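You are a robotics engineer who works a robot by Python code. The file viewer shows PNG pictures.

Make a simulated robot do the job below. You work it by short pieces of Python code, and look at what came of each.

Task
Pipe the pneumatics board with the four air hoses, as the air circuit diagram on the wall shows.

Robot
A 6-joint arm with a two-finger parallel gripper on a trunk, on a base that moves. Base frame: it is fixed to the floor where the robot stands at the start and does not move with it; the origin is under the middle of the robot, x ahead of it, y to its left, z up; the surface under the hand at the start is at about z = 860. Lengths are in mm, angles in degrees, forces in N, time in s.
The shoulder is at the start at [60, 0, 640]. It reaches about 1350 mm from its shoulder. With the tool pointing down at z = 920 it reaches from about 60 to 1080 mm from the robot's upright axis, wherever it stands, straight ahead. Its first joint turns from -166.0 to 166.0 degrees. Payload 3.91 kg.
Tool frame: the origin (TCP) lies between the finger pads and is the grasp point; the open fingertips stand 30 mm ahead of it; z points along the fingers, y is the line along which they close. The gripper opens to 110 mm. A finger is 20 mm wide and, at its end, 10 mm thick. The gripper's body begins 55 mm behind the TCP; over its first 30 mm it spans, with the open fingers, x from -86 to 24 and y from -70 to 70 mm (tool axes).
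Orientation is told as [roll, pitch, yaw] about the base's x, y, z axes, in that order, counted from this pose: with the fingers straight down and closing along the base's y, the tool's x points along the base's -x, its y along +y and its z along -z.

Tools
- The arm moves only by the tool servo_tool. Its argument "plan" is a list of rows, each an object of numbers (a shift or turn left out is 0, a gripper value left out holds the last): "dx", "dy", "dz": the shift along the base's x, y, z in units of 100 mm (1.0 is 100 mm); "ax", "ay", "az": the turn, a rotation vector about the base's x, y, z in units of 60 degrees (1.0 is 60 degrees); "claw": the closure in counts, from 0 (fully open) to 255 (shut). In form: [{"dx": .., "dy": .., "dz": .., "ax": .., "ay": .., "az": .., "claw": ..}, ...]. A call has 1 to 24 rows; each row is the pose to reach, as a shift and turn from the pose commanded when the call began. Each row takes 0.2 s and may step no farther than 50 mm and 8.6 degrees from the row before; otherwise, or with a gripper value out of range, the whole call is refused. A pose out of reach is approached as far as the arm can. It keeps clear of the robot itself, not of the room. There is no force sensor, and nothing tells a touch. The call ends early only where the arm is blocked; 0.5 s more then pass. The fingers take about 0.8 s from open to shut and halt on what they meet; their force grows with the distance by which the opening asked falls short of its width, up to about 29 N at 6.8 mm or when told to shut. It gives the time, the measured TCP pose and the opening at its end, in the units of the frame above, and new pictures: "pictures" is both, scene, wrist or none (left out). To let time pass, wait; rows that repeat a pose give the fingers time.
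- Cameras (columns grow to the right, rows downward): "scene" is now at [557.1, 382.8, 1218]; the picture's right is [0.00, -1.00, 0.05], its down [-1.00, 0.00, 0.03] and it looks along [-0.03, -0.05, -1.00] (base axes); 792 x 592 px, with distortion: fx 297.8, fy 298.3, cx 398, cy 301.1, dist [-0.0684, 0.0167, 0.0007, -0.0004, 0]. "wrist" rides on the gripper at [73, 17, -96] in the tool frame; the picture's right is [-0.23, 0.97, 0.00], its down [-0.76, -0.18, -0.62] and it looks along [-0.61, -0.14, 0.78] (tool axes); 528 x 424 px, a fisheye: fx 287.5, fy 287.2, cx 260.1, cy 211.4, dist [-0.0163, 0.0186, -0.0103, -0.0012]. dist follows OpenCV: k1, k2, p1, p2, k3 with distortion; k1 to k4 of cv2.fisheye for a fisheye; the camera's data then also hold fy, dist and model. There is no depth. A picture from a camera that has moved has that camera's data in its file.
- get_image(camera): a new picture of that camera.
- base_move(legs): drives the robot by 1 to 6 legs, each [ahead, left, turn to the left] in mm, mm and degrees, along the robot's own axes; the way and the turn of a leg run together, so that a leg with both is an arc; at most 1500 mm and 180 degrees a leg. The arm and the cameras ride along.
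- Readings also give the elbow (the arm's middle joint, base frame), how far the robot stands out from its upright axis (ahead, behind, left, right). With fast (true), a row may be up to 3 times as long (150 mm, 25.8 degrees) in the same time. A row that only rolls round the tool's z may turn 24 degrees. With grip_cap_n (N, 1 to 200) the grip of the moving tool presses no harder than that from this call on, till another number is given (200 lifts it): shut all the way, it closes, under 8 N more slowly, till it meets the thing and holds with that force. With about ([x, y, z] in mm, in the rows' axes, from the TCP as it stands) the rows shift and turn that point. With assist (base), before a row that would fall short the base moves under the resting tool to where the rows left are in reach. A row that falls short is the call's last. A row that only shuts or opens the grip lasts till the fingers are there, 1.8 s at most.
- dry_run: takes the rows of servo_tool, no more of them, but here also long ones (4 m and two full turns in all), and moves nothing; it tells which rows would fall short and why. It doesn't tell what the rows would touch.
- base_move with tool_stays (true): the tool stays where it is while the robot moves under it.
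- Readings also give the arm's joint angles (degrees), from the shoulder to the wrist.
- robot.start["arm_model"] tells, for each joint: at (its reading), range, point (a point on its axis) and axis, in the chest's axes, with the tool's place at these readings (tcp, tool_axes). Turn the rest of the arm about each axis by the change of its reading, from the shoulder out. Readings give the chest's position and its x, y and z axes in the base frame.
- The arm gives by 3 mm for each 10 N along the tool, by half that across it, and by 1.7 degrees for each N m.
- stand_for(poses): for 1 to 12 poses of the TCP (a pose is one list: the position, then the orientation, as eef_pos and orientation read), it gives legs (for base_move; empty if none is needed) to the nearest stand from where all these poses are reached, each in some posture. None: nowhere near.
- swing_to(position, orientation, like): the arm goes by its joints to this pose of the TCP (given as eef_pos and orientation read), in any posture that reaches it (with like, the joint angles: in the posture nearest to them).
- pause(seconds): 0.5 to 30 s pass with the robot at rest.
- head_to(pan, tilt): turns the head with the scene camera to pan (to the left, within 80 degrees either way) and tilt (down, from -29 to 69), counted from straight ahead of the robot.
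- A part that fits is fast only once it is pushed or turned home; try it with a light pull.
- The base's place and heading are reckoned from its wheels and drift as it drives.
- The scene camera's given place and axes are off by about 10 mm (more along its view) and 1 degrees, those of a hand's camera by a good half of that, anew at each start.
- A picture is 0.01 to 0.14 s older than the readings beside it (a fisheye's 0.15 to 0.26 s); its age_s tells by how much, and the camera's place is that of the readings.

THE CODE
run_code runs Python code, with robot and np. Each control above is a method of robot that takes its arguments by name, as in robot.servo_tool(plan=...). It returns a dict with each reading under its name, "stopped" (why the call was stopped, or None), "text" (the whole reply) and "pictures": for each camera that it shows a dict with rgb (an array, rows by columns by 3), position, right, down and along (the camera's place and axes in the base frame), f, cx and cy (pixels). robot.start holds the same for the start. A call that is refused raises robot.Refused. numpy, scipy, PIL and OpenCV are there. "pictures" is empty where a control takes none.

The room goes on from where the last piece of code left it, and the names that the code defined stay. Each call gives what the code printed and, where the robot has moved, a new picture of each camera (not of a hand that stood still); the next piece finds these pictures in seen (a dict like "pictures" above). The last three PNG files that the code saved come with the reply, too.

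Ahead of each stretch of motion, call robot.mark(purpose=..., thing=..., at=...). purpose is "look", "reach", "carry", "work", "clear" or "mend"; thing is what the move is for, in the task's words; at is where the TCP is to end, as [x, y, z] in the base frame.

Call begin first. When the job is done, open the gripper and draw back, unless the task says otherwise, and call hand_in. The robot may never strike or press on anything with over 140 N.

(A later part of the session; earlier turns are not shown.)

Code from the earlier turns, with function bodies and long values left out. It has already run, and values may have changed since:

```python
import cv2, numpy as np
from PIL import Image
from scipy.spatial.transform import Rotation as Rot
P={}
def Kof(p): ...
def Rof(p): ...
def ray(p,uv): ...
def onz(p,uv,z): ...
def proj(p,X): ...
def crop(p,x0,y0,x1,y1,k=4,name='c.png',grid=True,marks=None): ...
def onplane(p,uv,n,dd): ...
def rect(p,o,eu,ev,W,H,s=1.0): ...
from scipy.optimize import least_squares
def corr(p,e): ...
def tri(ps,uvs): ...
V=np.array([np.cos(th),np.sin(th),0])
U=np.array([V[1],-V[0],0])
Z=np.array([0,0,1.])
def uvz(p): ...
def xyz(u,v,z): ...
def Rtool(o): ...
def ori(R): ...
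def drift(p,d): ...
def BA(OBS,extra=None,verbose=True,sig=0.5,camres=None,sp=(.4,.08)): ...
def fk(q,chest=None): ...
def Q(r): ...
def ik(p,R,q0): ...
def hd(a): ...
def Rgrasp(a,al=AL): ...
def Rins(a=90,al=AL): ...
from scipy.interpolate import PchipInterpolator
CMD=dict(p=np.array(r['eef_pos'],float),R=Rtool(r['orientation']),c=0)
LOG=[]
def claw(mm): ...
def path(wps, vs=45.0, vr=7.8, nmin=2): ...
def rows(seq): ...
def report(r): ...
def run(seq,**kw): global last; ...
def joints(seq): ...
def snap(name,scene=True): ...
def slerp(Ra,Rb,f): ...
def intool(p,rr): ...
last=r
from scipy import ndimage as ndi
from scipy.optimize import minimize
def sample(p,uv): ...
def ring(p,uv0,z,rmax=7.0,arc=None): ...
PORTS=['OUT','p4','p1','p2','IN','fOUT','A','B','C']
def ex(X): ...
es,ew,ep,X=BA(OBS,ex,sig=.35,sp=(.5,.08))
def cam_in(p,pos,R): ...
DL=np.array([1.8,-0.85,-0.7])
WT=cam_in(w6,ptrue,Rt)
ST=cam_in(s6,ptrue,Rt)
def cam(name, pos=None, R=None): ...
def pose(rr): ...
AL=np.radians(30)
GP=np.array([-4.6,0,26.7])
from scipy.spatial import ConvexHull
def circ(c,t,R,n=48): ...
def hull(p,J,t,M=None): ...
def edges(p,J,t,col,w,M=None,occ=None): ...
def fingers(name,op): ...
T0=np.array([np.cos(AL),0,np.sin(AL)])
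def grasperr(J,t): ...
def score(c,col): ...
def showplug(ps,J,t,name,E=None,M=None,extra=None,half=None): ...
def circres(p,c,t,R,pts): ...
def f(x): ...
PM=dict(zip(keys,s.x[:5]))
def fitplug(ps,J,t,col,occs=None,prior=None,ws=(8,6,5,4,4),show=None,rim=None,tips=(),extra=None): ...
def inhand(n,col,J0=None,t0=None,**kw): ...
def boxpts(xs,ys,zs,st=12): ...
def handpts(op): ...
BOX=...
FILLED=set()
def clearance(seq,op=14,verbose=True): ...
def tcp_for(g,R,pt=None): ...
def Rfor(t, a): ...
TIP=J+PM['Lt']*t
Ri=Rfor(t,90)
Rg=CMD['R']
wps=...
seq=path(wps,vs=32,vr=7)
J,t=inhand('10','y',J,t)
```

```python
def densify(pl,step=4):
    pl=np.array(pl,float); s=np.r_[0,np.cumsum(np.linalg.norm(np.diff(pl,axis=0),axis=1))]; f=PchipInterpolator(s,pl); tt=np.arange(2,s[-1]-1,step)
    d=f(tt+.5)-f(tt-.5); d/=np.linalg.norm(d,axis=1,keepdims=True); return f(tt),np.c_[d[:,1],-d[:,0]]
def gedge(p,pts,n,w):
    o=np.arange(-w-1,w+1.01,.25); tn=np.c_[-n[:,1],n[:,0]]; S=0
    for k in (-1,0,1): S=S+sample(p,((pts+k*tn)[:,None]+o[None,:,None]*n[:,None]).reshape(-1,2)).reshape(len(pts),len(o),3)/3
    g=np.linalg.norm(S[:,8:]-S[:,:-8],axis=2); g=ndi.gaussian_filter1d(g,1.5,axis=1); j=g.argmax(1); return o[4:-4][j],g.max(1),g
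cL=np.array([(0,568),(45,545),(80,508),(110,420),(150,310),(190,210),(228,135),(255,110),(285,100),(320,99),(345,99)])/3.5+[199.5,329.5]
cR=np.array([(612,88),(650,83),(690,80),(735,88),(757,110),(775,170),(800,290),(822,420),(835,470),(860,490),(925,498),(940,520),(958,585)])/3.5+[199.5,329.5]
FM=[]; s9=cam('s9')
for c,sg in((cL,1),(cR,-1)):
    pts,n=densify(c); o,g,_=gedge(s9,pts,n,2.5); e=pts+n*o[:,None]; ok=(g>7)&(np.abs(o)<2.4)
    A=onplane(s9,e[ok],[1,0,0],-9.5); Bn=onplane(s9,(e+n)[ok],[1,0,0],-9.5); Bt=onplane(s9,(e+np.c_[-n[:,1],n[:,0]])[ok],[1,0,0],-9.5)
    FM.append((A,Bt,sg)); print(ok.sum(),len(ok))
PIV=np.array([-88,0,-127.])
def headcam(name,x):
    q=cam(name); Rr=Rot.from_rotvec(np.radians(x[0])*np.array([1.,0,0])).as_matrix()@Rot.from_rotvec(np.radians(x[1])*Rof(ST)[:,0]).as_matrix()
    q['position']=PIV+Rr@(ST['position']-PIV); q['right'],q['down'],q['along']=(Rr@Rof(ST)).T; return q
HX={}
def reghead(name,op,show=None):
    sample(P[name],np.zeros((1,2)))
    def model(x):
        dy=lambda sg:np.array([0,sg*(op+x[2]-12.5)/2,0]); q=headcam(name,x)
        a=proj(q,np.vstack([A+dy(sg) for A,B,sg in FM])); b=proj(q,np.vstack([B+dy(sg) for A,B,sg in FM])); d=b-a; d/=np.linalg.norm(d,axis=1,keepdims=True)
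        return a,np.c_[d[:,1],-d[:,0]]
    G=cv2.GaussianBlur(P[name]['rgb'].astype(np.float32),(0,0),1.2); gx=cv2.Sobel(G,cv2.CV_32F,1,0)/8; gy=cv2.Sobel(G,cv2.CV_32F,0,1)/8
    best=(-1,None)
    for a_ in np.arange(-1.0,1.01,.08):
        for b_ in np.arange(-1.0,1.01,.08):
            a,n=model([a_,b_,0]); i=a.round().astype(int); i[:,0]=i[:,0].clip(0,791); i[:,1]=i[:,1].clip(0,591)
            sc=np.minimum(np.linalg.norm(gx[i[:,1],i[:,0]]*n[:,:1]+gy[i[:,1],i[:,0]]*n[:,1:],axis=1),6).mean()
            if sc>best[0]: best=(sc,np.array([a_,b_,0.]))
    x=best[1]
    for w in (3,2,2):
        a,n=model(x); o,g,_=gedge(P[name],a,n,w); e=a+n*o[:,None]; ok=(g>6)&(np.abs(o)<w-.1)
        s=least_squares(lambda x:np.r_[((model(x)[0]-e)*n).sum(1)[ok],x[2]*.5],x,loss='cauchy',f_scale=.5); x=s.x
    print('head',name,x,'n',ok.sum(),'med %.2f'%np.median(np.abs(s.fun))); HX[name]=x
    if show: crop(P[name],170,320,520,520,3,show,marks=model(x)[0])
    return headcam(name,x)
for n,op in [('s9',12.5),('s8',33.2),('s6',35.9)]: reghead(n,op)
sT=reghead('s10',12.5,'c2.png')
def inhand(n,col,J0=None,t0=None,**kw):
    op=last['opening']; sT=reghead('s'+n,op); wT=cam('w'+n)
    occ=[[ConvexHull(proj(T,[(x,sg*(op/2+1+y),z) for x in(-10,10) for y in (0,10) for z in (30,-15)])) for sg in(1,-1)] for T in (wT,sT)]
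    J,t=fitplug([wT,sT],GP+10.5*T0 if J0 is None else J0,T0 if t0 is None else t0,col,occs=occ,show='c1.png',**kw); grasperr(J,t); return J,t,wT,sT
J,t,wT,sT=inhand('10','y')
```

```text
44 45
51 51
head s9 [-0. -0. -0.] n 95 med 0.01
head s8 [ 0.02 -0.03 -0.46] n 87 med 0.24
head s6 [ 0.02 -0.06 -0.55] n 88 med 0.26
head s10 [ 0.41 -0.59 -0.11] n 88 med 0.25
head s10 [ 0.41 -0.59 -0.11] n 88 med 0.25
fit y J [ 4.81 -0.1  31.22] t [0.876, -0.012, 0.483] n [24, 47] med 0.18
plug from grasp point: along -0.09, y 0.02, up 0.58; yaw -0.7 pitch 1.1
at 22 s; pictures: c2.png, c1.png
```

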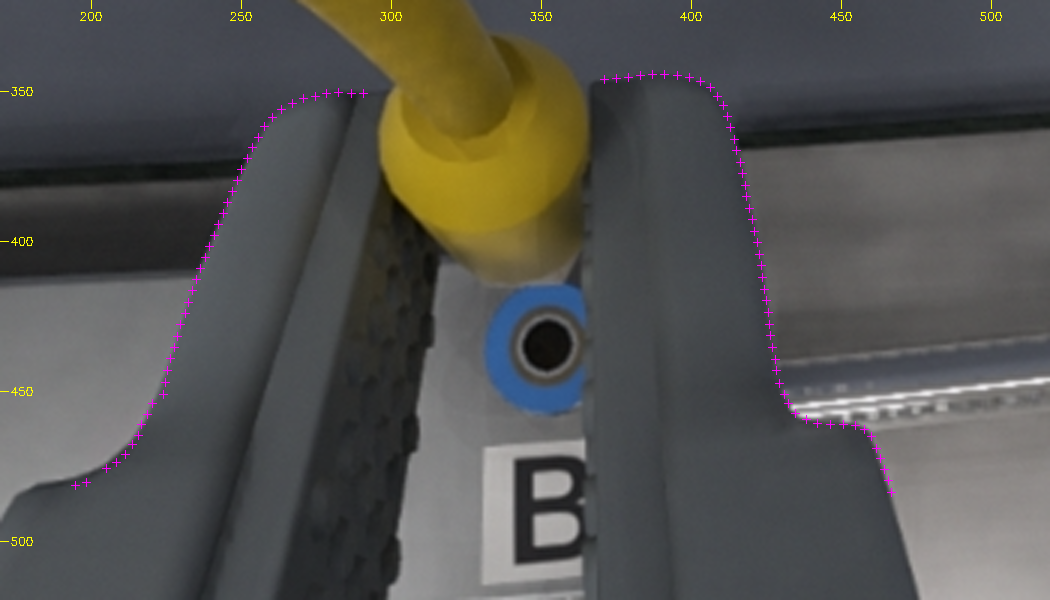

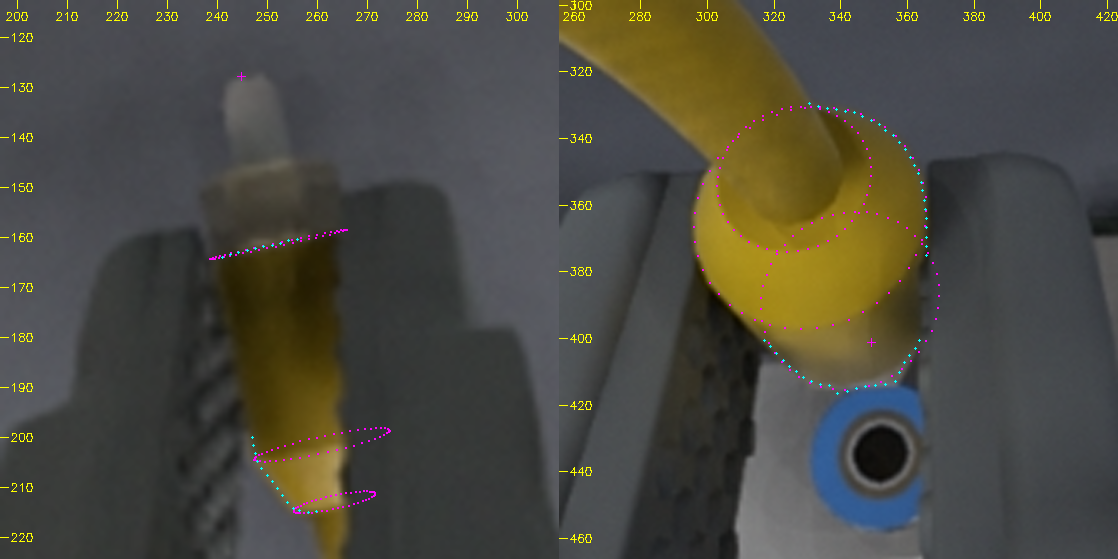

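```python
def tobase(T,rr=None):
    p,R=pose(rr or last); q=dict(T); q['position']=p+R@(T['position']+DL); q['right'],q['down'],q['along']=(R@Rof(T)).T; return q
def ring2(p,c0,rmax,mask=None,search=0):
    rr=np.arange(.6,rmax,.35); aa=np.radians(np.arange(0,360,10.)); off=(rr[:,None,None]*(np.cos(aa)[None,:,None]*U+np.sin(aa)[None,:,None]*V)).reshape(-1,3)
    def f(d):
        uv=proj(p,c0+d[0]*U+d[1]*V+off); s=sample(p,uv).reshape(len(rr),len(aa),3)
        return (s-np.median(s,1,keepdims=True)).ravel()
    s=least_squares(f,[0,0],loss='soft_l1',f_scale=6,jac='3-point',diff_step=None); c=c0+s.x[0]*U+s.x[1]*V
    return proj(p,c),float(np.sqrt((s.fun**2).mean()))
def findhole(p,c,rad):
    # darkest small disc with a bluish ring around it, near the predicted place
    uv=proj(p,c); best=(-1e9,None); aa=np.radians(np.arange(0,360,30.)); e=np.cos(aa)[:,None]*U+np.sin(aa)[:,None]*V
    o1=proj(p,c+np.vstack([1.6*e,0*e[:1]]))-uv; o2=proj(p,c+7.2*e)-uv
    g=np.array([(a,b) for a in np.arange(-rad,rad+.1,.7) for b in np.arange(-rad,rad+.1,.7)])+uv
    s1=sample(p,(g[:,None]+o1[None]).reshape(-1,2)).reshape(len(g),-1,3); s2=sample(p,(g[:,None]+o2[None]).reshape(-1,2)).reshape(len(g),-1,3)
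    return g[(np.minimum(s2[...,2]-s2[...,0],70).mean(1)-s1.mean((1,2))*.8-np.abs(s1[...,2]-s1[...,0]).mean(1)).argmax()]
def findport(name,wT,sT,TIP,c=None,uvs=None,uvw=None,show='c2.png'):
    w,s=tobase(wT),tobase(sT); c=X[name] if c is None else c; p,R=pose(last)
    a=findhole(w,c,12) if uvw is None else uvw; b=findhole(s,c,14) if uvs is None else uvs
    c=tri([w,s],[a,b])
    a,ea=ring2(w,onz(w,a,c[2]),6.8); b,eb=ring2(s,onz(s,b,c[2]),5.0)
    c=tri([w,s],[a,b]); tip=p+R@(TIP+DL)
    print('port',name,uvz(c),'map',uvz(X[name]),'px',a,b,'res',(proj(w,c)-a),(proj(s,c)-b),'%.1f %.1f'%(ea,eb)); print('port - tip (u,v,z)',uvz(c-tip))
    ims=[]
    for q,uv in((w,a),(s,b)):
        x0,y0=int(max(uv[0]-35,0)),int(max(uv[1]-35,0)); ims.append(crop(q,x0,y0,x0+70,y0+70,6,None,marks=[uv]))
    Image.fromarray(np.hstack(ims)).save(show)
    return c,c-tip
J,t,wT,sT=inhand('10','y',tips=[(0,(246.2,127.6))]); TIP=J+PM['Lt']*t; print(TIP,'plug axis',uvz(pose(last)[1]@t)*57.3)
c,d=findport('B',wT,sT,TIP)
```

```text
head s10 [ 0.41 -0.59 -0.11] n 88 med 0.25
fit y J [ 4.79  0.03 31.25] t [0.875, -0.005, 0.485] n [24, 46] med 0.16
plug from grasp point: along -0.09, y 0.08, up 0.57; yaw -0.3 pitch 1.0
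[19.8  -0.05 39.57] plug axis [  0.97  -0.81 -57.29]
port B [291.12 829.45 927.02] map [289.76 832.03 929.22] px [233.53  62.88] [352.02 434.58] res [-0.03  0.  ] [-0.03 -0.  ] 5.6 3.7
port - tip (u,v,z) [ -1.13  -6.74 -32.63]
at 22 s; pictures: c1.png, c2.png
```

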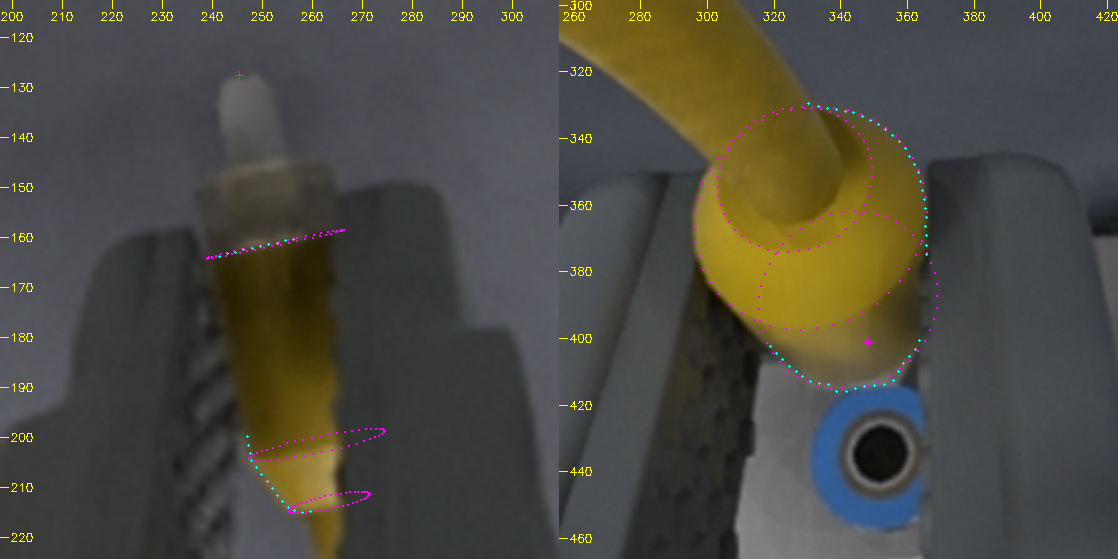

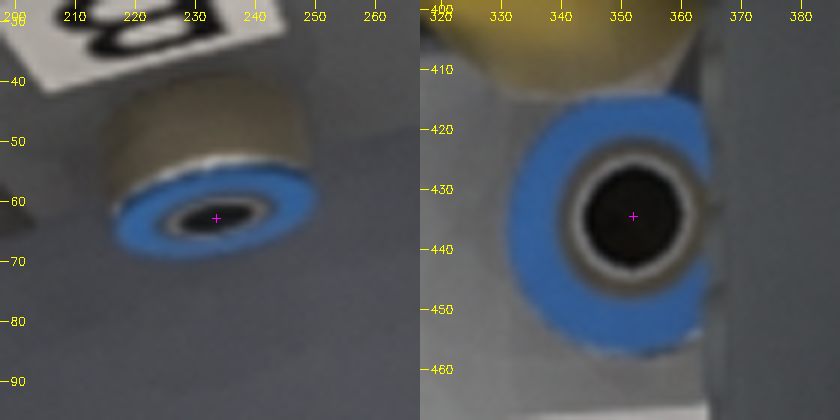

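```python
REF={}
def setref(name,c,sT,J,t): REF.update(name=name,c=c,s=tobase(sT),sT=sT,occ=occl(sT,J,t))
def occl(sT,J,t):
    op=last['opening']
    hs=[ConvexHull(proj(sT,[(x,sg*(op/2+y),z) for x in(-10,10) for y in (-.3,22) for z in (30,-15)])) for sg in(1,-1)]
    return hs+[ConvexHull(proj(sT,np.vstack([circ(J+7*t,t,8.3),circ(J-20*t,t,7.5)])))]
def vis(hs,uv): 
    m=(uv[:,0]>3)&(uv[:,0]<788)&(uv[:,1]>3)&(uv[:,1]<588)
    for h in hs: m&=(h.equations@np.c_[uv,np.ones(len(uv))].T).max(0)>1.5
    return m
def track(n,J,t,uvw=None,hl=11.,vr=(-34,-10),show='c2.png'):
    sT=reghead('s'+n,last['opening']); wT=cam('w'+n); s,w=tobase(sT),tobase(wT); c=REF['c']; p,R=pose(last); TIP=J+PM['Lt']*t
    g=np.array([(a,b) for a in np.arange(-16,16,.4) for b in np.arange(vr[0],vr[1],.4)]); pts=c+g[:,:1]*U+g[:,1:]*V-hl*Z
    uv0=proj(REF['s'],pts); m0=vis(REF['occ'],uv0); pts=pts[m0]; I0=sample(REF['s'],uv0[m0]).mean(1); oc=occl(sT,J,t)
    a=findhole(w,c,10) if uvw is None else uvw; a,ea=ring2(w,onz(w,a,c[2]),6.8); dw=ray(w,a)[0]
    def shift(dv):
        k=((c@V+dv)-w['position']@V)/(dw@V); return w['position']+k*dw-c
    def ncc(d):
        uv=proj(s,pts+d); m=vis(oc,uv); I=sample(s,uv[m]).mean(1); return np.corrcoef(I,I0[m])[0,1]
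    dv=np.arange(-5,5.01,.25); sc=np.array([ncc(shift(x)) for x in dv]); x0=dv[sc.argmax()]
    o=minimize(lambda x:-ncc(shift(x[0])+x[1]*U),[x0,0],method='Nelder-Mead',options=dict(xatol=.02,fatol=1e-5,initial_simplex=[[x0,0],[x0+.3,0],[x0,.3]]))
    cn=c+shift(o.x[0]); d=cn-(p+R@(TIP+DL))
    print('ncc %.3f, label-u mismatch %.2f, port moved in reading'%(-o.fun,o.x[1]),uvz(cn-c),'px',a,'%.1f'%ea); print('port - tip (u,v,z)',uvz(d))
    tp=proj(wT,TIP); x0,y0=int(tp[0]-45),int(tp[1]-50)
    Image.fromarray(np.hstack([crop(w,x0,y0,x0+90,y0+90,6,None,marks=[a,tp]),crop(s,260,320,440,590,2,None,marks=proj(s,[cn]))])).save(show)
    return d
setref('B',c,sT,J,t)
r=run(path([(CMD['p']+d*[1,1,0]-Z*14,CMD['R']),(CMD['p']+d+Z*3.5,CMD['R'])],vs=14)); snap('11')
d=track('11',J,t)
```

```text
t 26.0 stop None tcp uvz [288.75 806.09 968.9 ] err uvz [ 0.87 -0.75  0.76] rot [ 0.01 -0.12  0.12] open 12.5 q [ 21.7   5.5 105.3  64.5  25.2 -76.7]
head s11 [ 0.38 -0.6  -0.04] n 80 med 0.25
ncc 0.969, label-u mismatch -0.21, port moved in reading [-0.12 -0.42 -0.08] px [242.12 120.47] 4.5
port - tip (u,v,z) [ 0.94 -0.07 -3.91]
at 26 s; pictures: scene, wrist, c2.png
```

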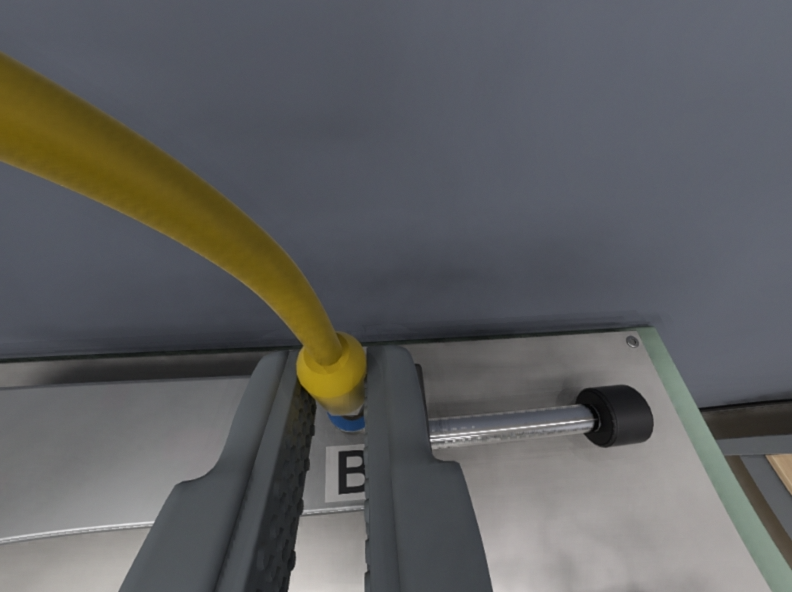

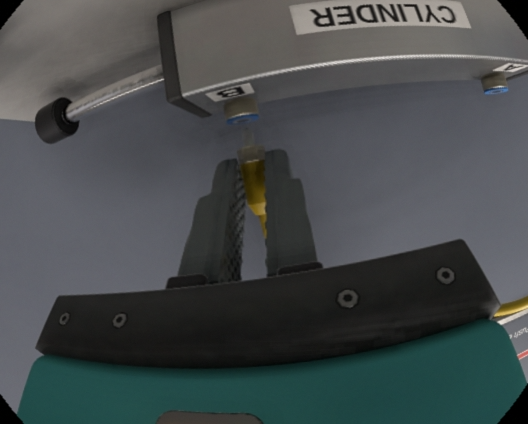

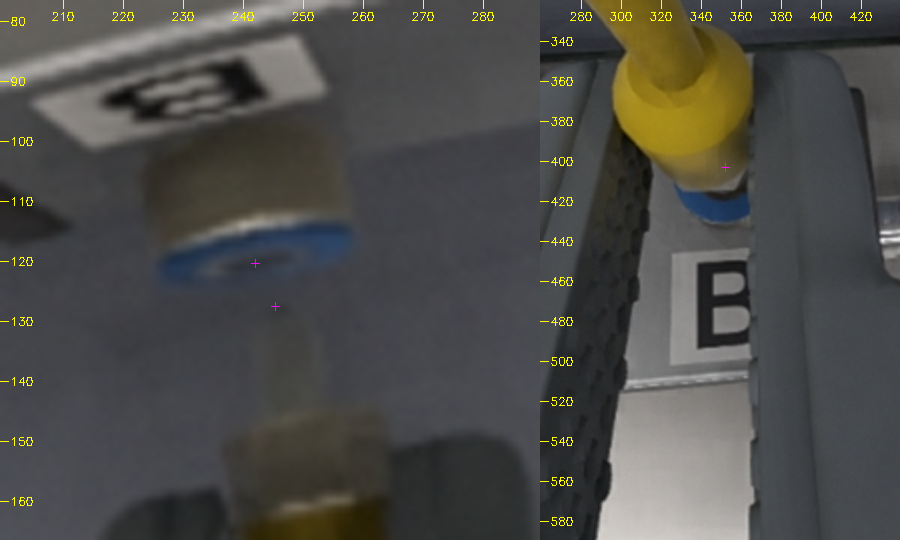

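```python
robot.mark(purpose='work',thing='yellow air hose plug into cylinder port B',at=[float(v) for v in CMD['p']+d-Z*10])
p0=CMD['p']+1.2*U
r=run([(p0-Z*h,CMD['R'],255.) for h in (1.5,4.5,8,11,13,14.2)]); snap('12')
def seat(n,J,t,show='c1.png'):
    wT=cam('w'+n); TIP=J+PM['Lt']*t; tp=proj(wT,TIP); x0,y0=int(tp[0]-45),int(tp[1]-35); sT=P['s'+n]
    Image.fromarray(np.hstack([crop(wT,x0,y0,x0+90,y0+100,6,None,marks=proj(wT,[J,J+7*t,J-PM['Lk']*t])),crop(sT,260,310,410,460,4,None)])).save(show)
seat('12',J,t)
```

```text
t 27.7 stop None tcp uvz [289.33 805.11 959.8 ] err uvz [ 0.25 -1.73  5.86] rot [ 0.71 -0.16  0.24] open 12.5 q [ 21.8   5.8 106.3  68.3  24.6 -80.8]
at 28 s; pictures: scene, wrist, c1.png
```

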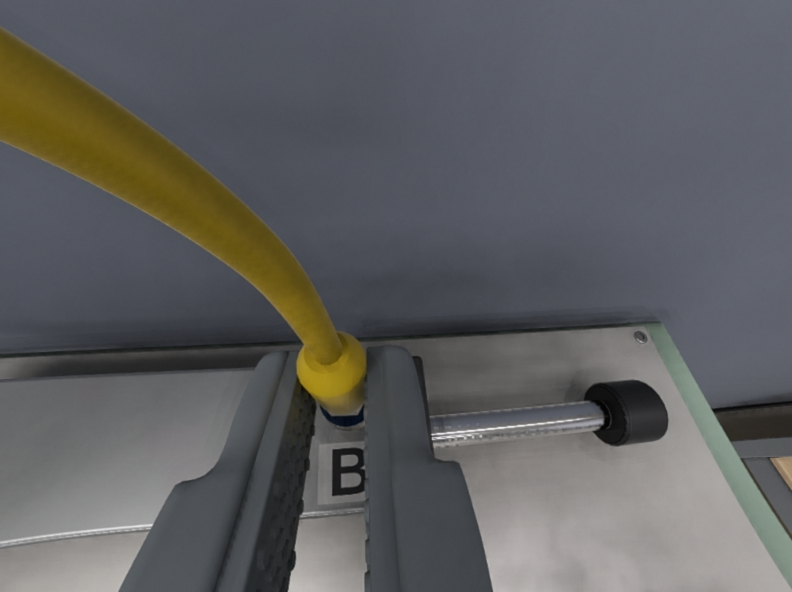

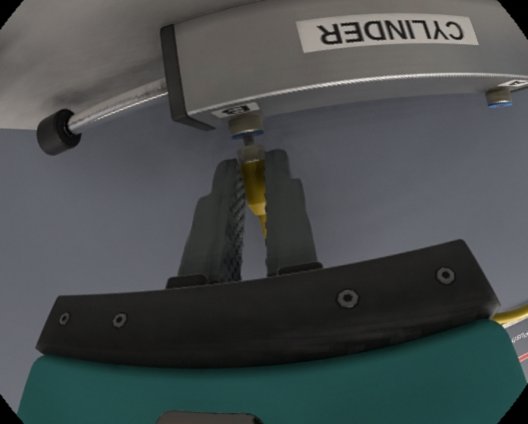

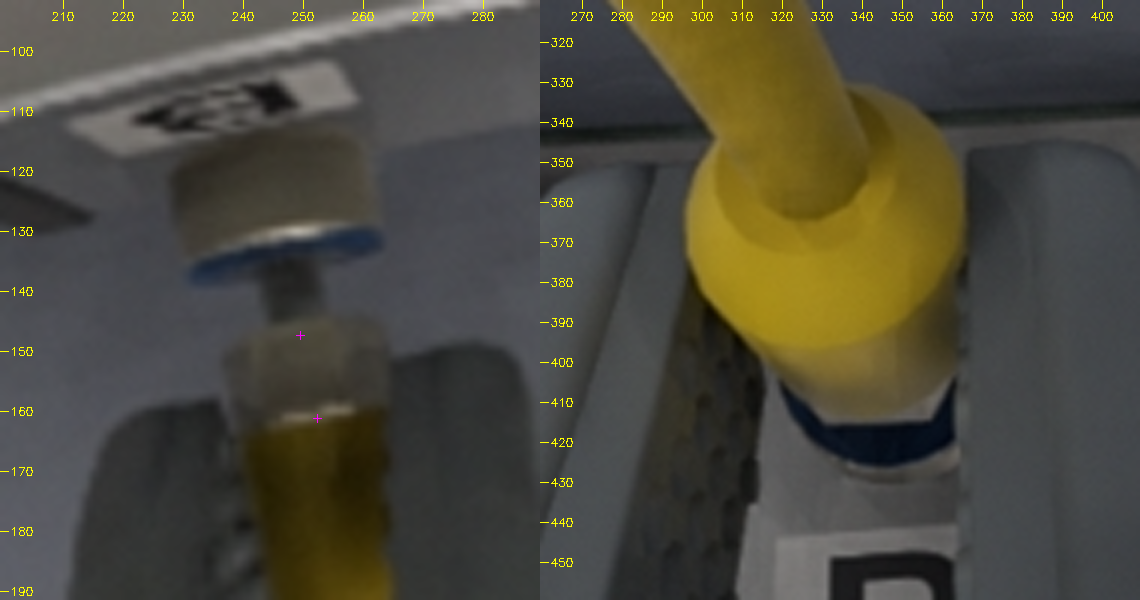

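```python
d=track('12',J,t,uvw=(247,134))
J2,t2,_,_=inhand('12','y'); print(uvz(pose(last)[1]@t2)*57.3)
print(last['text']); print(LOG[-2][1]['text'])
```

```text
head s12 [ 0.38 -0.59 -0.03] n 84 med 0.25
ncc 0.950, label-u mismatch -1.44, port moved in reading [ 0.61 -0.56 -1.81] px [244.49 134.31] 5.6
port - tip (u,v,z) [1.12 0.3  3.17]
head s12 [ 0.38 -0.59 -0.03] n 84 med 0.25
fit y J [ 4.8   0.08 31.21] t [0.878, -0.006, 0.478] n [26, 47] med 0.23
plug from grasp point: along -0.10, y 0.14, up 0.53; yaw -0.3 pitch 1.4
[  1.06  -0.53 -57.29]
clock: 27.7
eef_pos: [855.0, 29.8, 959.8]
orientation: [-1.5, -60.9, 23.3]
opening: 12.5
joint angles: [21.8, 5.8, 0.0, 106.3, 68.3, 24.6, -80.8]
elbow: [162.6, 5.0, 1227.3]
joints allow a turn about the tool's z of: [250.0, -90.0]
robot x, y, heading: [2.5, -1.7, 16.9]
stands out: [859.0, 305.0, 305.0, 305.0]
chest position: [60.4, 17.8, 639.9]
chest axes: [[0.9566, 0.2915, -0.0024], [-0.2915, 0.9566, 0.0007], [0.0025, 0.0, 1.0]]
head pan, tilt: [-5.5, 29.6]
clock: 26.0
eef_pos: [855.7, 30.7, 968.9]
orientation: [-1.4, -60.2, 23.1]
opening: 12.5
joint angles: [21.7, 5.5, 0.0, 105.3, 64.5, 25.2, -76.7]
elbow: [158.5, 9.0, 1226.9]
joints allow a turn about the tool's z of: [250.0, -90.0]
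robot x, y, heading: [2.5, -1.7, 16.9]
stands out: [859.0, 305.0, 305.0, 305.0]
chest position: [59.0, 17.8, 639.2]
chest axes: [[0.9566, 0.2915, -0.0034], [-0.2915, 0.9566, 0.0009], [0.0035, 0.0001, 1.0]]
head pan, tilt: [-5.5, 29.6]
at 28 s; pictures: c2.png, c1.png
```

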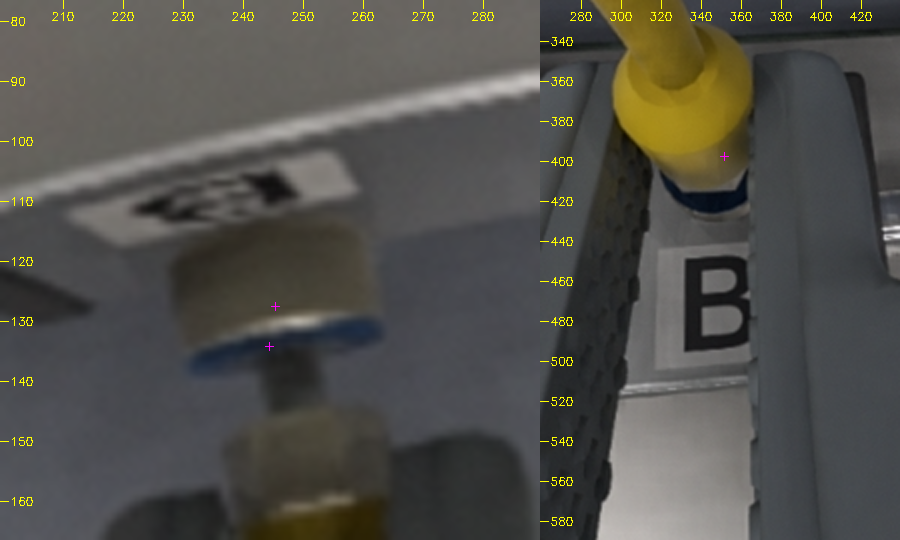

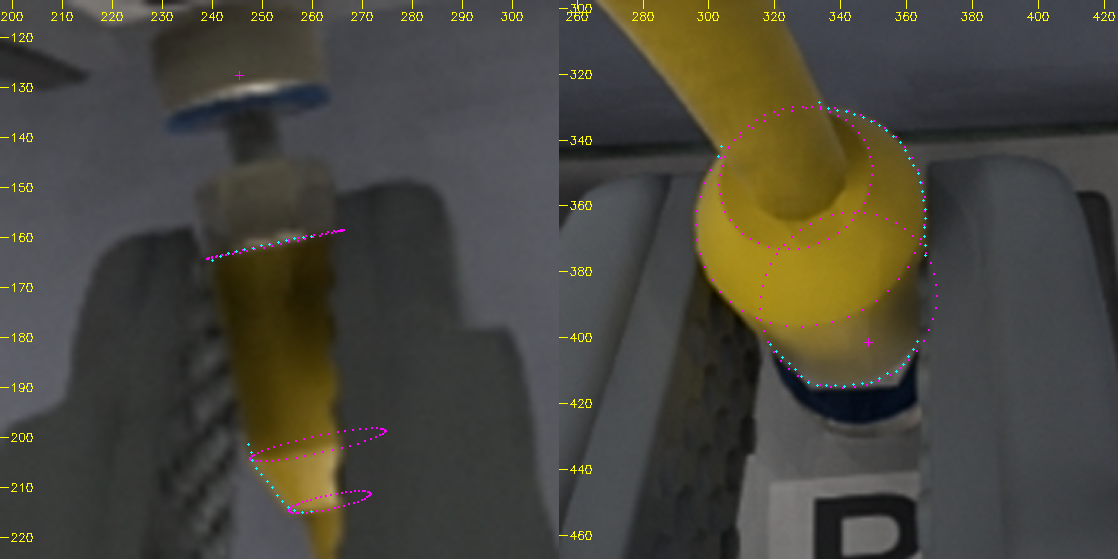

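```python
p1=CMD['p']
r=run([(p1-Z*h,CMD['R'],255.) for h in (1.5,3,4)]); snap('13'); seat('13',J,t)
```

```text
t 28.7 stop None tcp uvz [290.   804.63 956.  ] err uvz [ 0.92 -2.21  6.06] rot [ 0.71 -0.16  0.24] open 12.5 q [ 21.8   5.9 106.6  69.3  24.5 -81.9]
at 29 s; pictures: scene, wrist, c1.png
```

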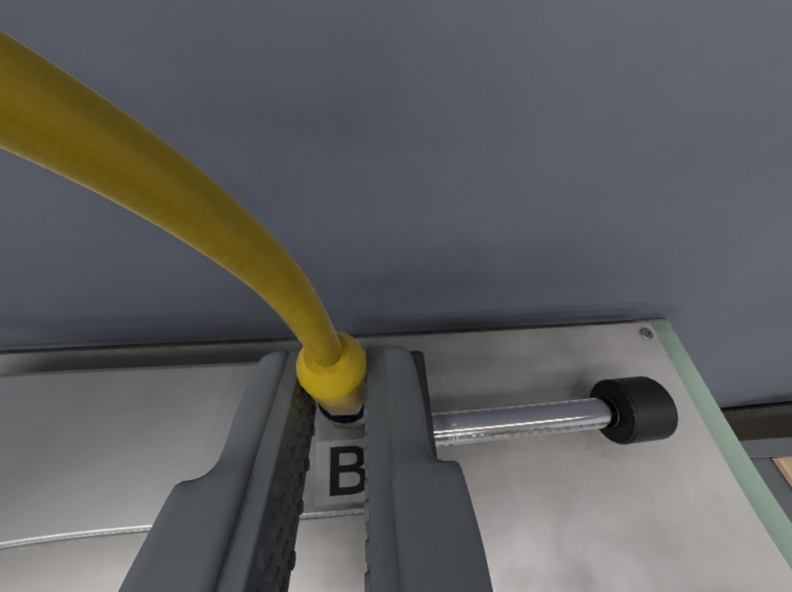

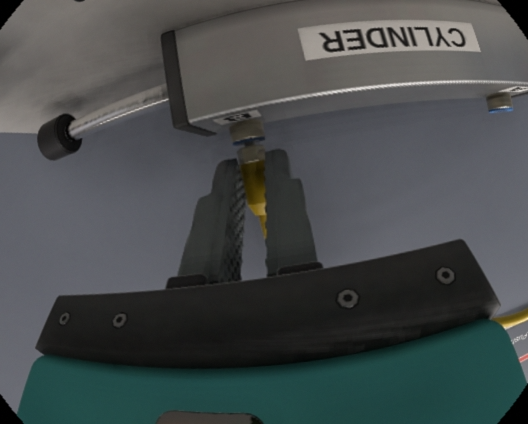

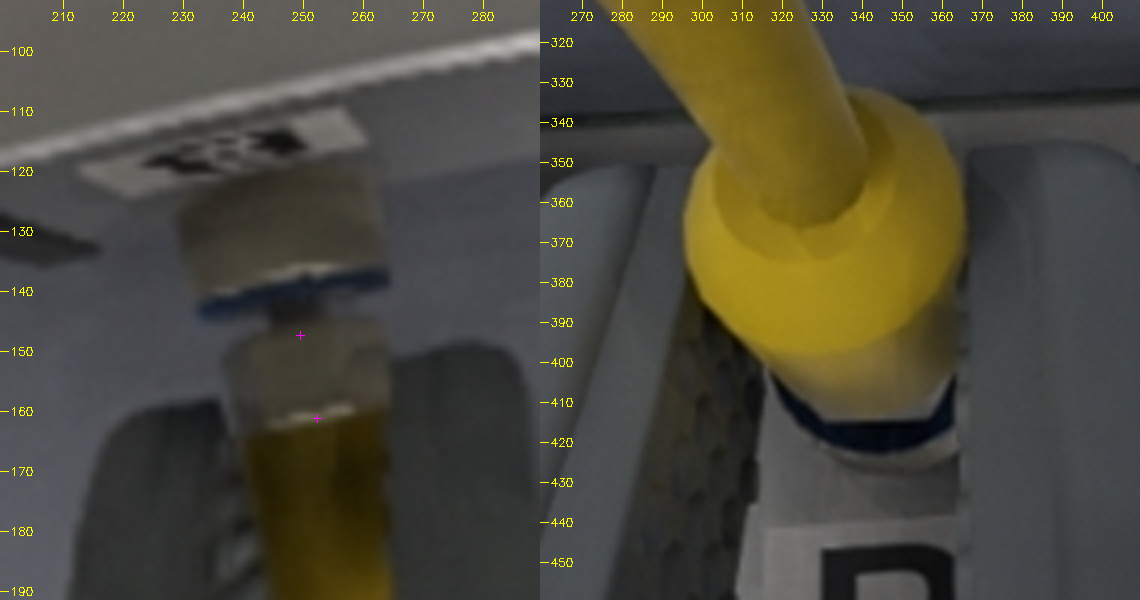

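```python
p1=CMD['p']
r=run([(p1-Z*h+V*min(.8,h*.3),CMD['R'],255.) for h in (2,4,6)]); snap('14'); seat('14',J,t)
```

```text
t 29.6 stop None tcp uvz [289.89 804.89 953.2 ] err uvz [ 0.81 -2.75  9.26] rot [ 1.11 -0.29 -0.03] open 12.8 q [ 21.8   6.  107.   71.4  24.2 -83.9]
at 30 s; pictures: scene, wrist, c1.png
```

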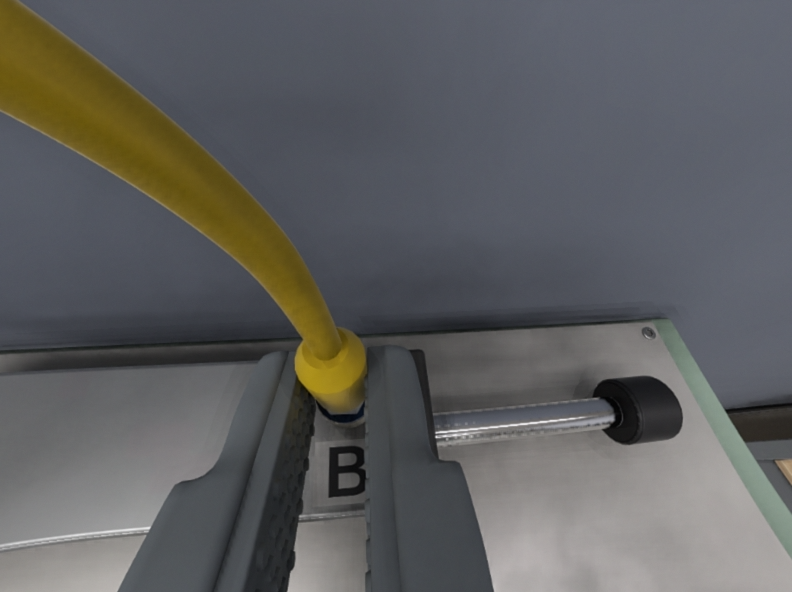

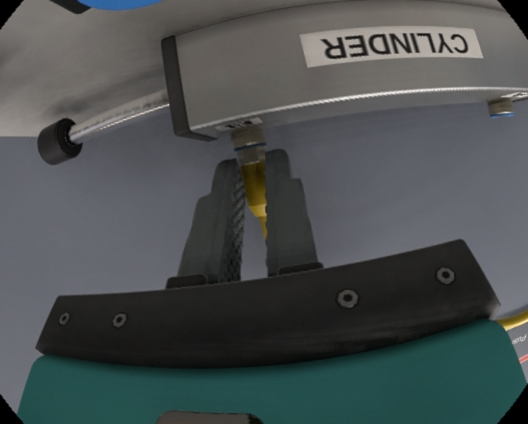

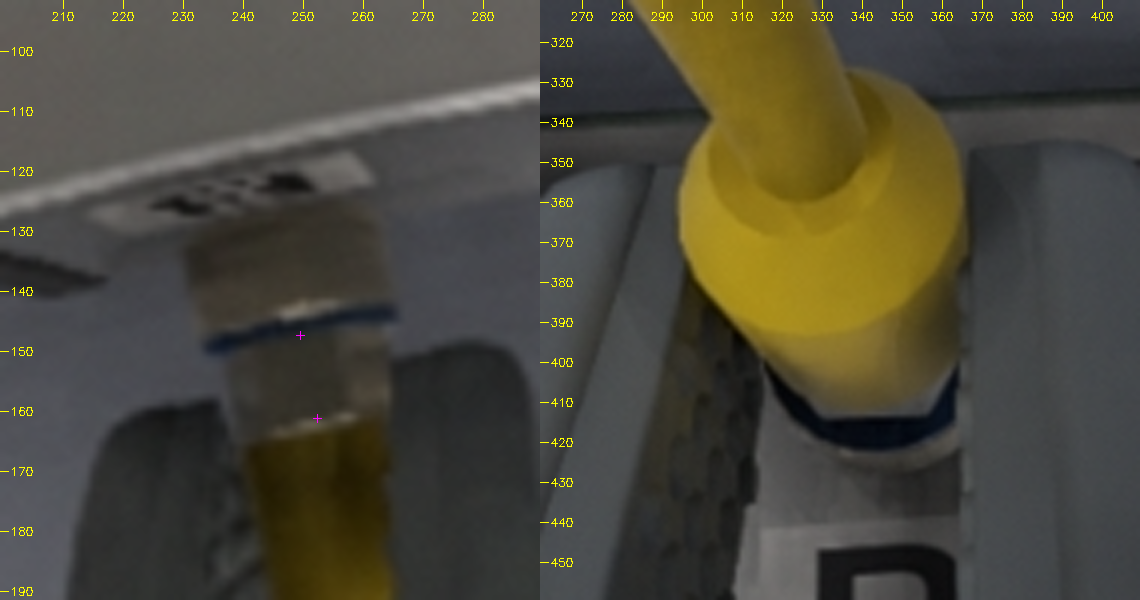

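```python
p1=CMD['p']
robot.mark(purpose='work',thing='yellow air hose plug in port B, light pull',at=[float(v) for v in p1+Z*14])
r=run([(p1+Z*h-V*h*.15,CMD['R'],255.) for h in (5,10,14)]); snap('15'); seat('15',J,t)
```

```text
t 30.5 stop None tcp uvz [289.29 806.09 953.2 ] err uvz [ 0.21  0.56 -4.74] rot [-0.49 -0.08  0.11] open 12.7 q [ 21.8   5.9 106.3  66.1  24.9 -78.7]
at 31 s; pictures: scene, wrist, c1.png
```

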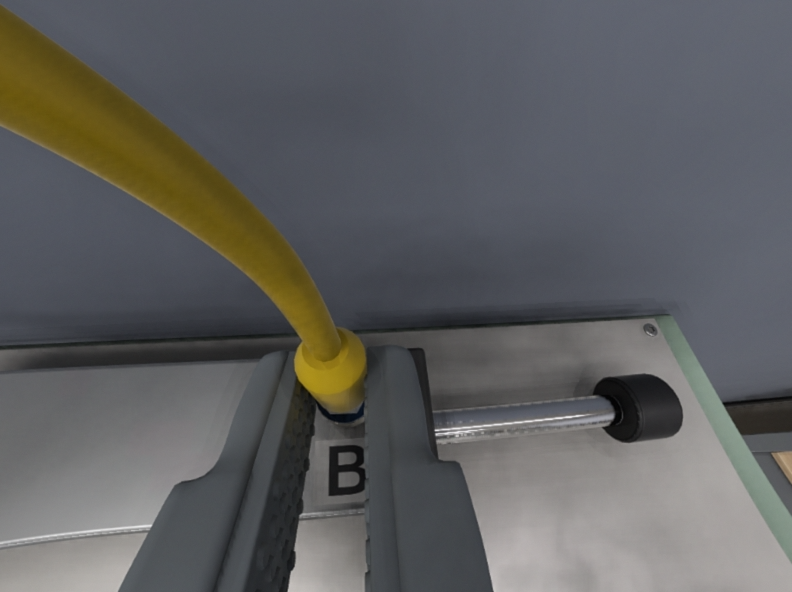

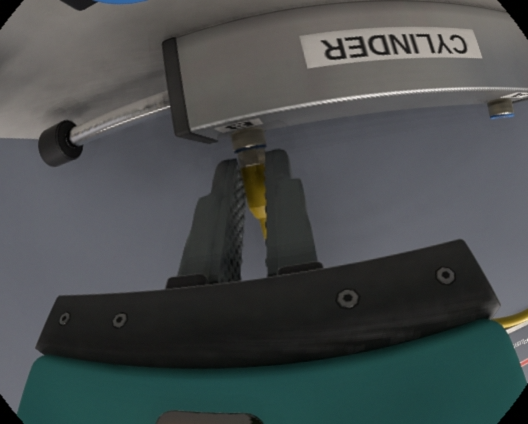

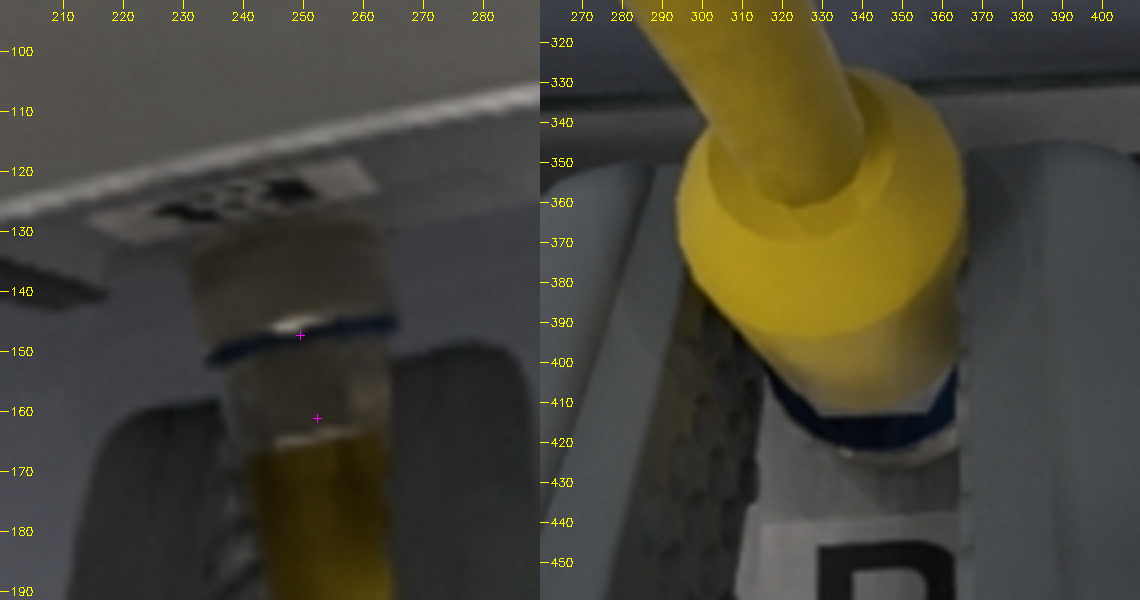

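```python
FILLED.add('B')
def release(thing,op=30,back=45,dz=-4):
    p,R=CMD['p'],CMD['R']; end=p+Z*dz-R[:,2]*back
    robot.mark(purpose='clear',thing=thing,at=[float(v) for v in end])
    return [(p+Z*dz,R,claw(op)),(p+Z*dz,R,claw(op))],(end,R,claw(op))
def with_start(start,fn):
    old=dict(CMD); CMD.update(p=start[0],R=start[1],c=start[2])
    try: return fn()
    finally: CMD.update(old)
pre,w1=release('yellow air hose plug in port B')
Rg=Rgrasp(0,AL); tg=tcp_for(xyz(-159.3,513.3,869),Rg); R0_=CMD['R']
wps=[w1,(xyz(262,690,1050),slerp(R0_,Rg,.25),claw(30)),(xyz(120,570,1110),slerp(R0_,Rg,.65),claw(28)),(tg+Z*150,Rg,claw(26))]
seq=pre+with_start(pre[-1],lambda:path(wps)); joints(seq); clearance(seq[3:],30); print(robot.dry_run(plan=rows(seq[:24]))['text'])
r=run(seq[:5])
robot.mark(purpose='reach',thing='green air hose, right plug',at=[float(v) for v in tg])
r=run(seq[5:]); snap('16')
```

```text
rows 23 qmin [-37. -14.  99. -26.  24. -80.] qmax [ 24.   6. 108.  67. 100. -59.] max step [ 6.  3.  2. 12.  5.  6.]
clear: finger-portB 33@0, finger-cyl 42@0, wcam-throttle 58@0, finger-portfOUT 66@0, wcam-board 68@0, wcam-portfOUT 70@0, finger-throttle 73@0, wcam-table 75@0
every row is in reach
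t 32.0 stop None tcp uvz [281.33 738.42 999.4 ] err uvz [ 0.68 -2.64 -0.35] rot [ 0.19 -0.1   0.05] open 29.4 q [ 24.   -0.3 107.1  50.8  32.4 -71. ]
t 36.8 stop None tcp uvz [-170.7   512.63 1043.  ] err uvz [-0.83  0.18  0.08] rot [ 0.    0.1  -0.16] open 26.5 q [-36.4  -6.5 102.5 -25.6  99.7 -59.1]
at 37 s; pictures: scene, wrist
```

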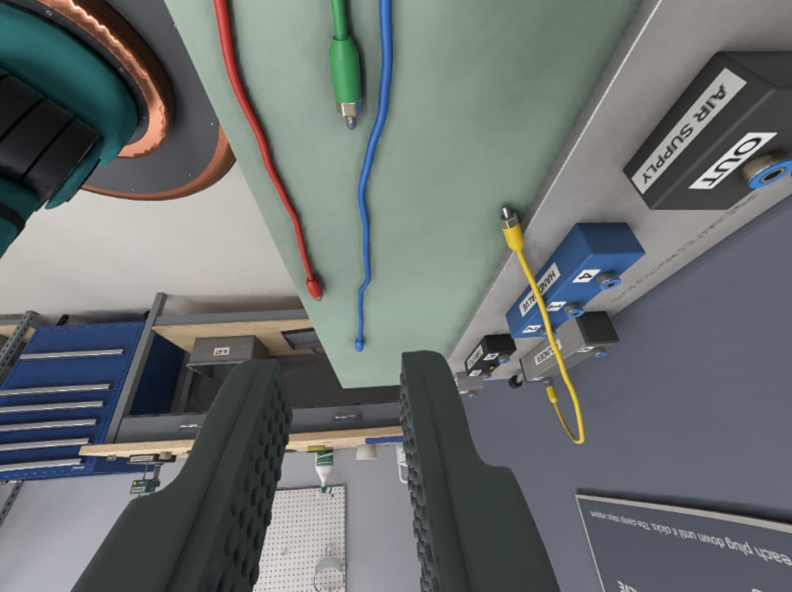

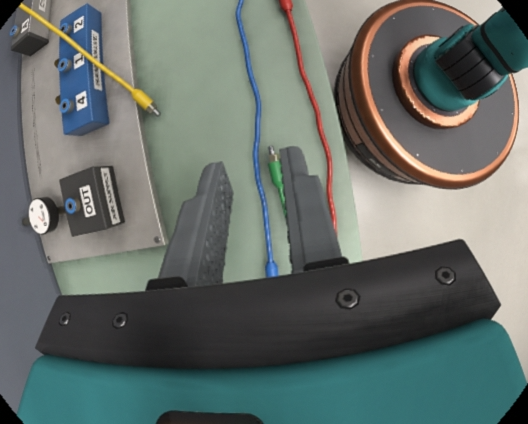

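```python
sT=reghead('s16',last['opening']); wT=cam('w16'); s,w=tobase(sT),tobase(wT)
Jg,tgn=fitplug([w,s],xyz(-148.8,513.5,869),hd(1),'g',ws=(5,4,3,3),show='c1.png',prior=lambda J,t:[t[2]*30]); print(uvz(Jg),uvz(tgn)*57.3)
y1=tri([w,s],[(159,114),(506,206)]); y2=tri([w,s],[(132,91),(519,252)]); print(uvz(y1),uvz(y2),np.linalg.norm(y1-y2))
ty=(y1-y2)/np.linalg.norm(y1-y2)
Jy,ty=fitplug([w,s],y1-17*ty,ty,'y',ws=(5,4,3,3),show='c2.png'); print(uvz(Jy),uvz(ty)*57.3,'tip',uvz(Jy+17.2*ty))
im=rect(s,xyz(-210,560,866),U,-V,130,100,7)
for u in range(-200,-80,10): cv2.putText(im,str(u),((u+210)*7-14,12),0,.4,(255,255,0),1); cv2.line(im,((u+210)*7,14),((u+210)*7,22),(255,255,0),1)
for v in range(470,560,10): cv2.putText(im,str(v),(12,(560-v)*7+4),0,.4,(255,255,0),1); cv2.line(im,(0,(560-v)*7),(10,(560-v)*7),(255,255,0),1)
Image.fromarray(im).save('c3.png')
def centerline(p,col,thr=.2):
    m=score(p['rgb'].astype(float),col)>thr; dt=cv2.distanceTransform(m.astype(np.uint8),cv2.DIST_L2,5)
    k=m&(dt>=ndi.maximum_filter(dt,3)-.3); return np.argwhere(k)[:,::-1].astype(float)
def hose3d(a,b,col,pts):
    cb=centerline(b,col); db=ray(b,cb); out=[]; base=b['position']-a['position']
    for uv in pts:
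        d=ray(a,uv)[0]; n=np.cross(d,base); n/=np.linalg.norm(n); e=np.abs(db@n); i=np.where(e<.003)[0]
        if len(i): out.append(uvz(tri([a,b],[uv,cb[i[e[i].argmin()]]])).round())
    return np.array(out)
print(hose3d(w,s,'y',[(22,6),(50,28),(75,46),(100,66),(120,82)]))
```

```text
head s16 [ 0.02 -0.04 -0.2 ] n 90 med 0.30
fit g J [420.99 328.01 866.49] t [0.403, -0.915, -0.029] n [84, 84] med 0.16
[-148.54  512.59  866.49] [57.24  1.99 -1.64]
[-65.41 631.34 861.  ] [-35.26 648.71 884.74] 42.11783089147657
fit y J [573.38 285.48 867.09] t [-0.71, 0.541, -0.451] n [90, 63] med 0.13
[-52.54 638.36 867.09] [-43.88 -26.29 -25.82] tip [-65.71 630.46 859.34]
[[111. 751. 973.]
 [ 14. 667. 996.]
 [ 36. 700. 921.]
 [  5. 679. 901.]
 [-21. 659. 891.]]
at 37 s; pictures: c1.png, c2.png, c3.png
```

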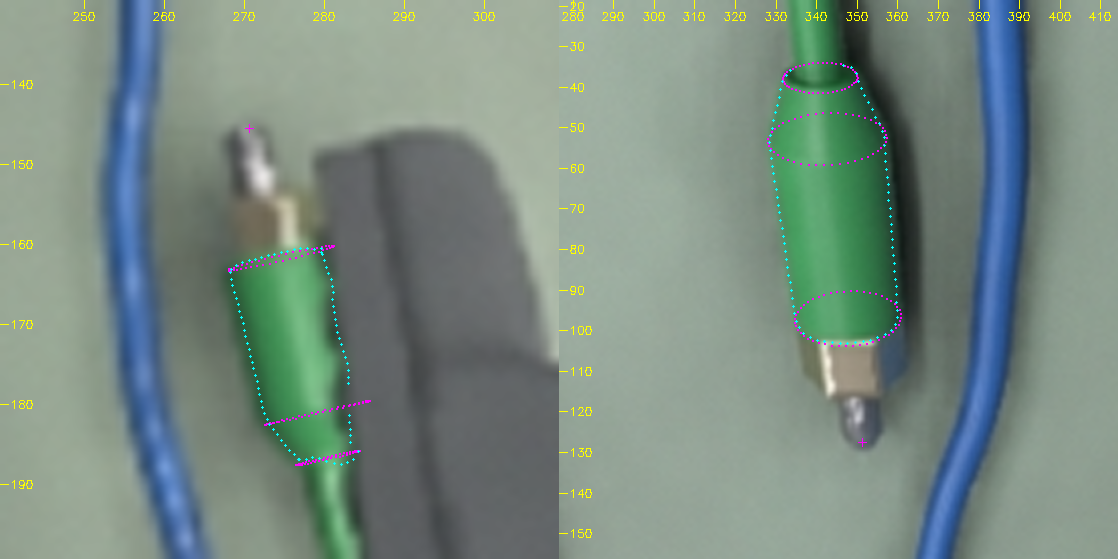

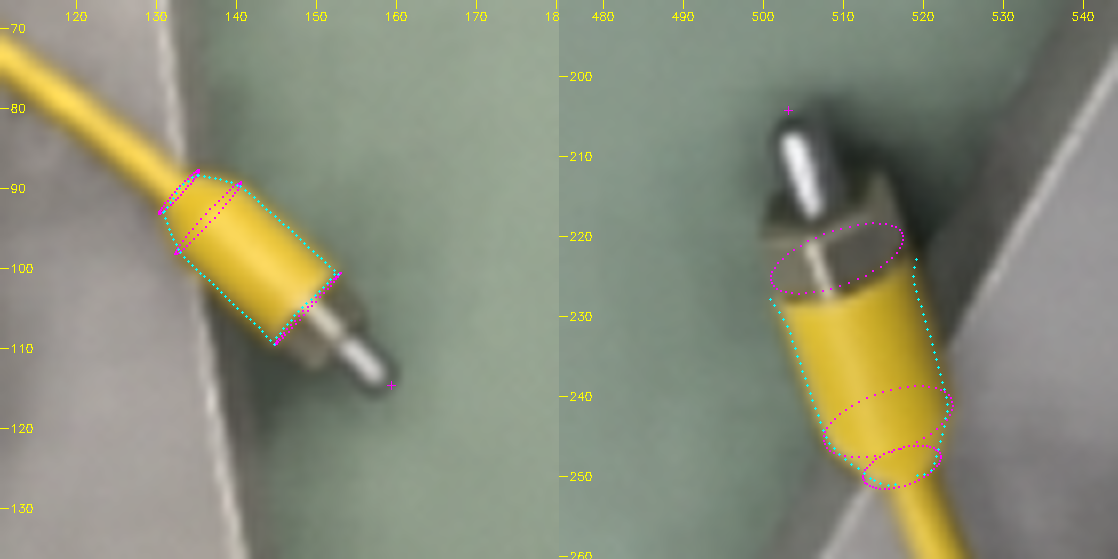

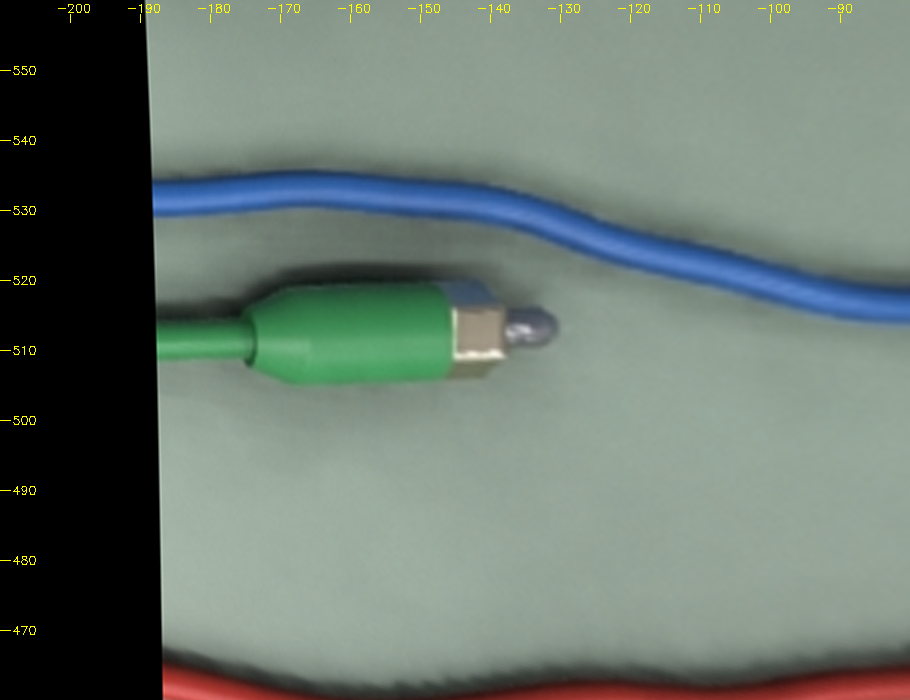

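```python
def Rplug(t,al=AL):
    # tool orientation that has the plug axis t along T0, with a level closing line
    t=t/np.linalg.norm(t); y=np.cross(-Z,t); y/=np.linalg.norm(y); up=np.cross(y,t); up*=np.sign(up[2])
    z=t*np.sin(al)-up*np.cos(al); x=t*np.cos(al)+up*np.sin(al); return np.c_[x,np.cross(z,x),z]
def cmd_for(g,R,pt=None): return tcp_for(g,R,pt)-(np.array(last['eef_pos'])-CMD['p'])*0.5
tt=tgn*[1,1,0]; tt/=np.linalg.norm(tt); Rg=Rplug(tt); G=Jg-10.5*tt
tg=cmd_for(G-1.6*V,Rg)
robot.mark(purpose='reach',thing='green air hose, right plug',at=[float(v) for v in tg])
seq=path([(tg+Z*13,Rg,claw(21))],vs=38); r=run(seq); snap('17')
def onTable(n,col,J0,t0,**kw):
    sT=reghead('s'+n,last['opening']); wT=cam('w'+n); op=last['opening']; p,R=pose(last)
    occ=[[ConvexHull(proj(T,[(x,sg*(op/2+1+y),z) for x in(-10,10) for y in (0,10) for z in (30,-15)])) for sg in(1,-1)] for T in (wT,sT)]
    J,t=fitplug([wT,sT],R.T@(J0-p)-DL,R.T@t0,col,occs=occ,show='c1.png',**kw); d=grasperr(J,t)
    print('in base: J',uvz(p+R@(J+DL)),'t',uvz(R@t)*57.3); return J,t,d
J,t,d=onTable('17','g',Jg,tt,ws=(12,10,8,6,5,4))
```

```text
t 38.5 stop None tcp uvz [-169.21  508.26  902.9 ] err uvz [-0.05 -1.06 -0.47] rot [ 0.18 -0.19 -0.05] open 21.8 q [-36.8  -5.  115.8 -25.9  85.7 -54. ]
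head s17 [ 0.03 -0.02 -0.36] n 89 med 0.25
fit g J [-0.69 -1.3  42.12] t [0.868, 0.003, 0.497] n [89, 67] med 0.16
plug from grasp point: along 0.60, y -1.33, up -11.43; yaw 0.1 pitch 0.2
in base: J [-147.5   511.26  867.67] t [57.27  1.79  0.4 ]
at 39 s; pictures: scene, wrist, c1.png
```

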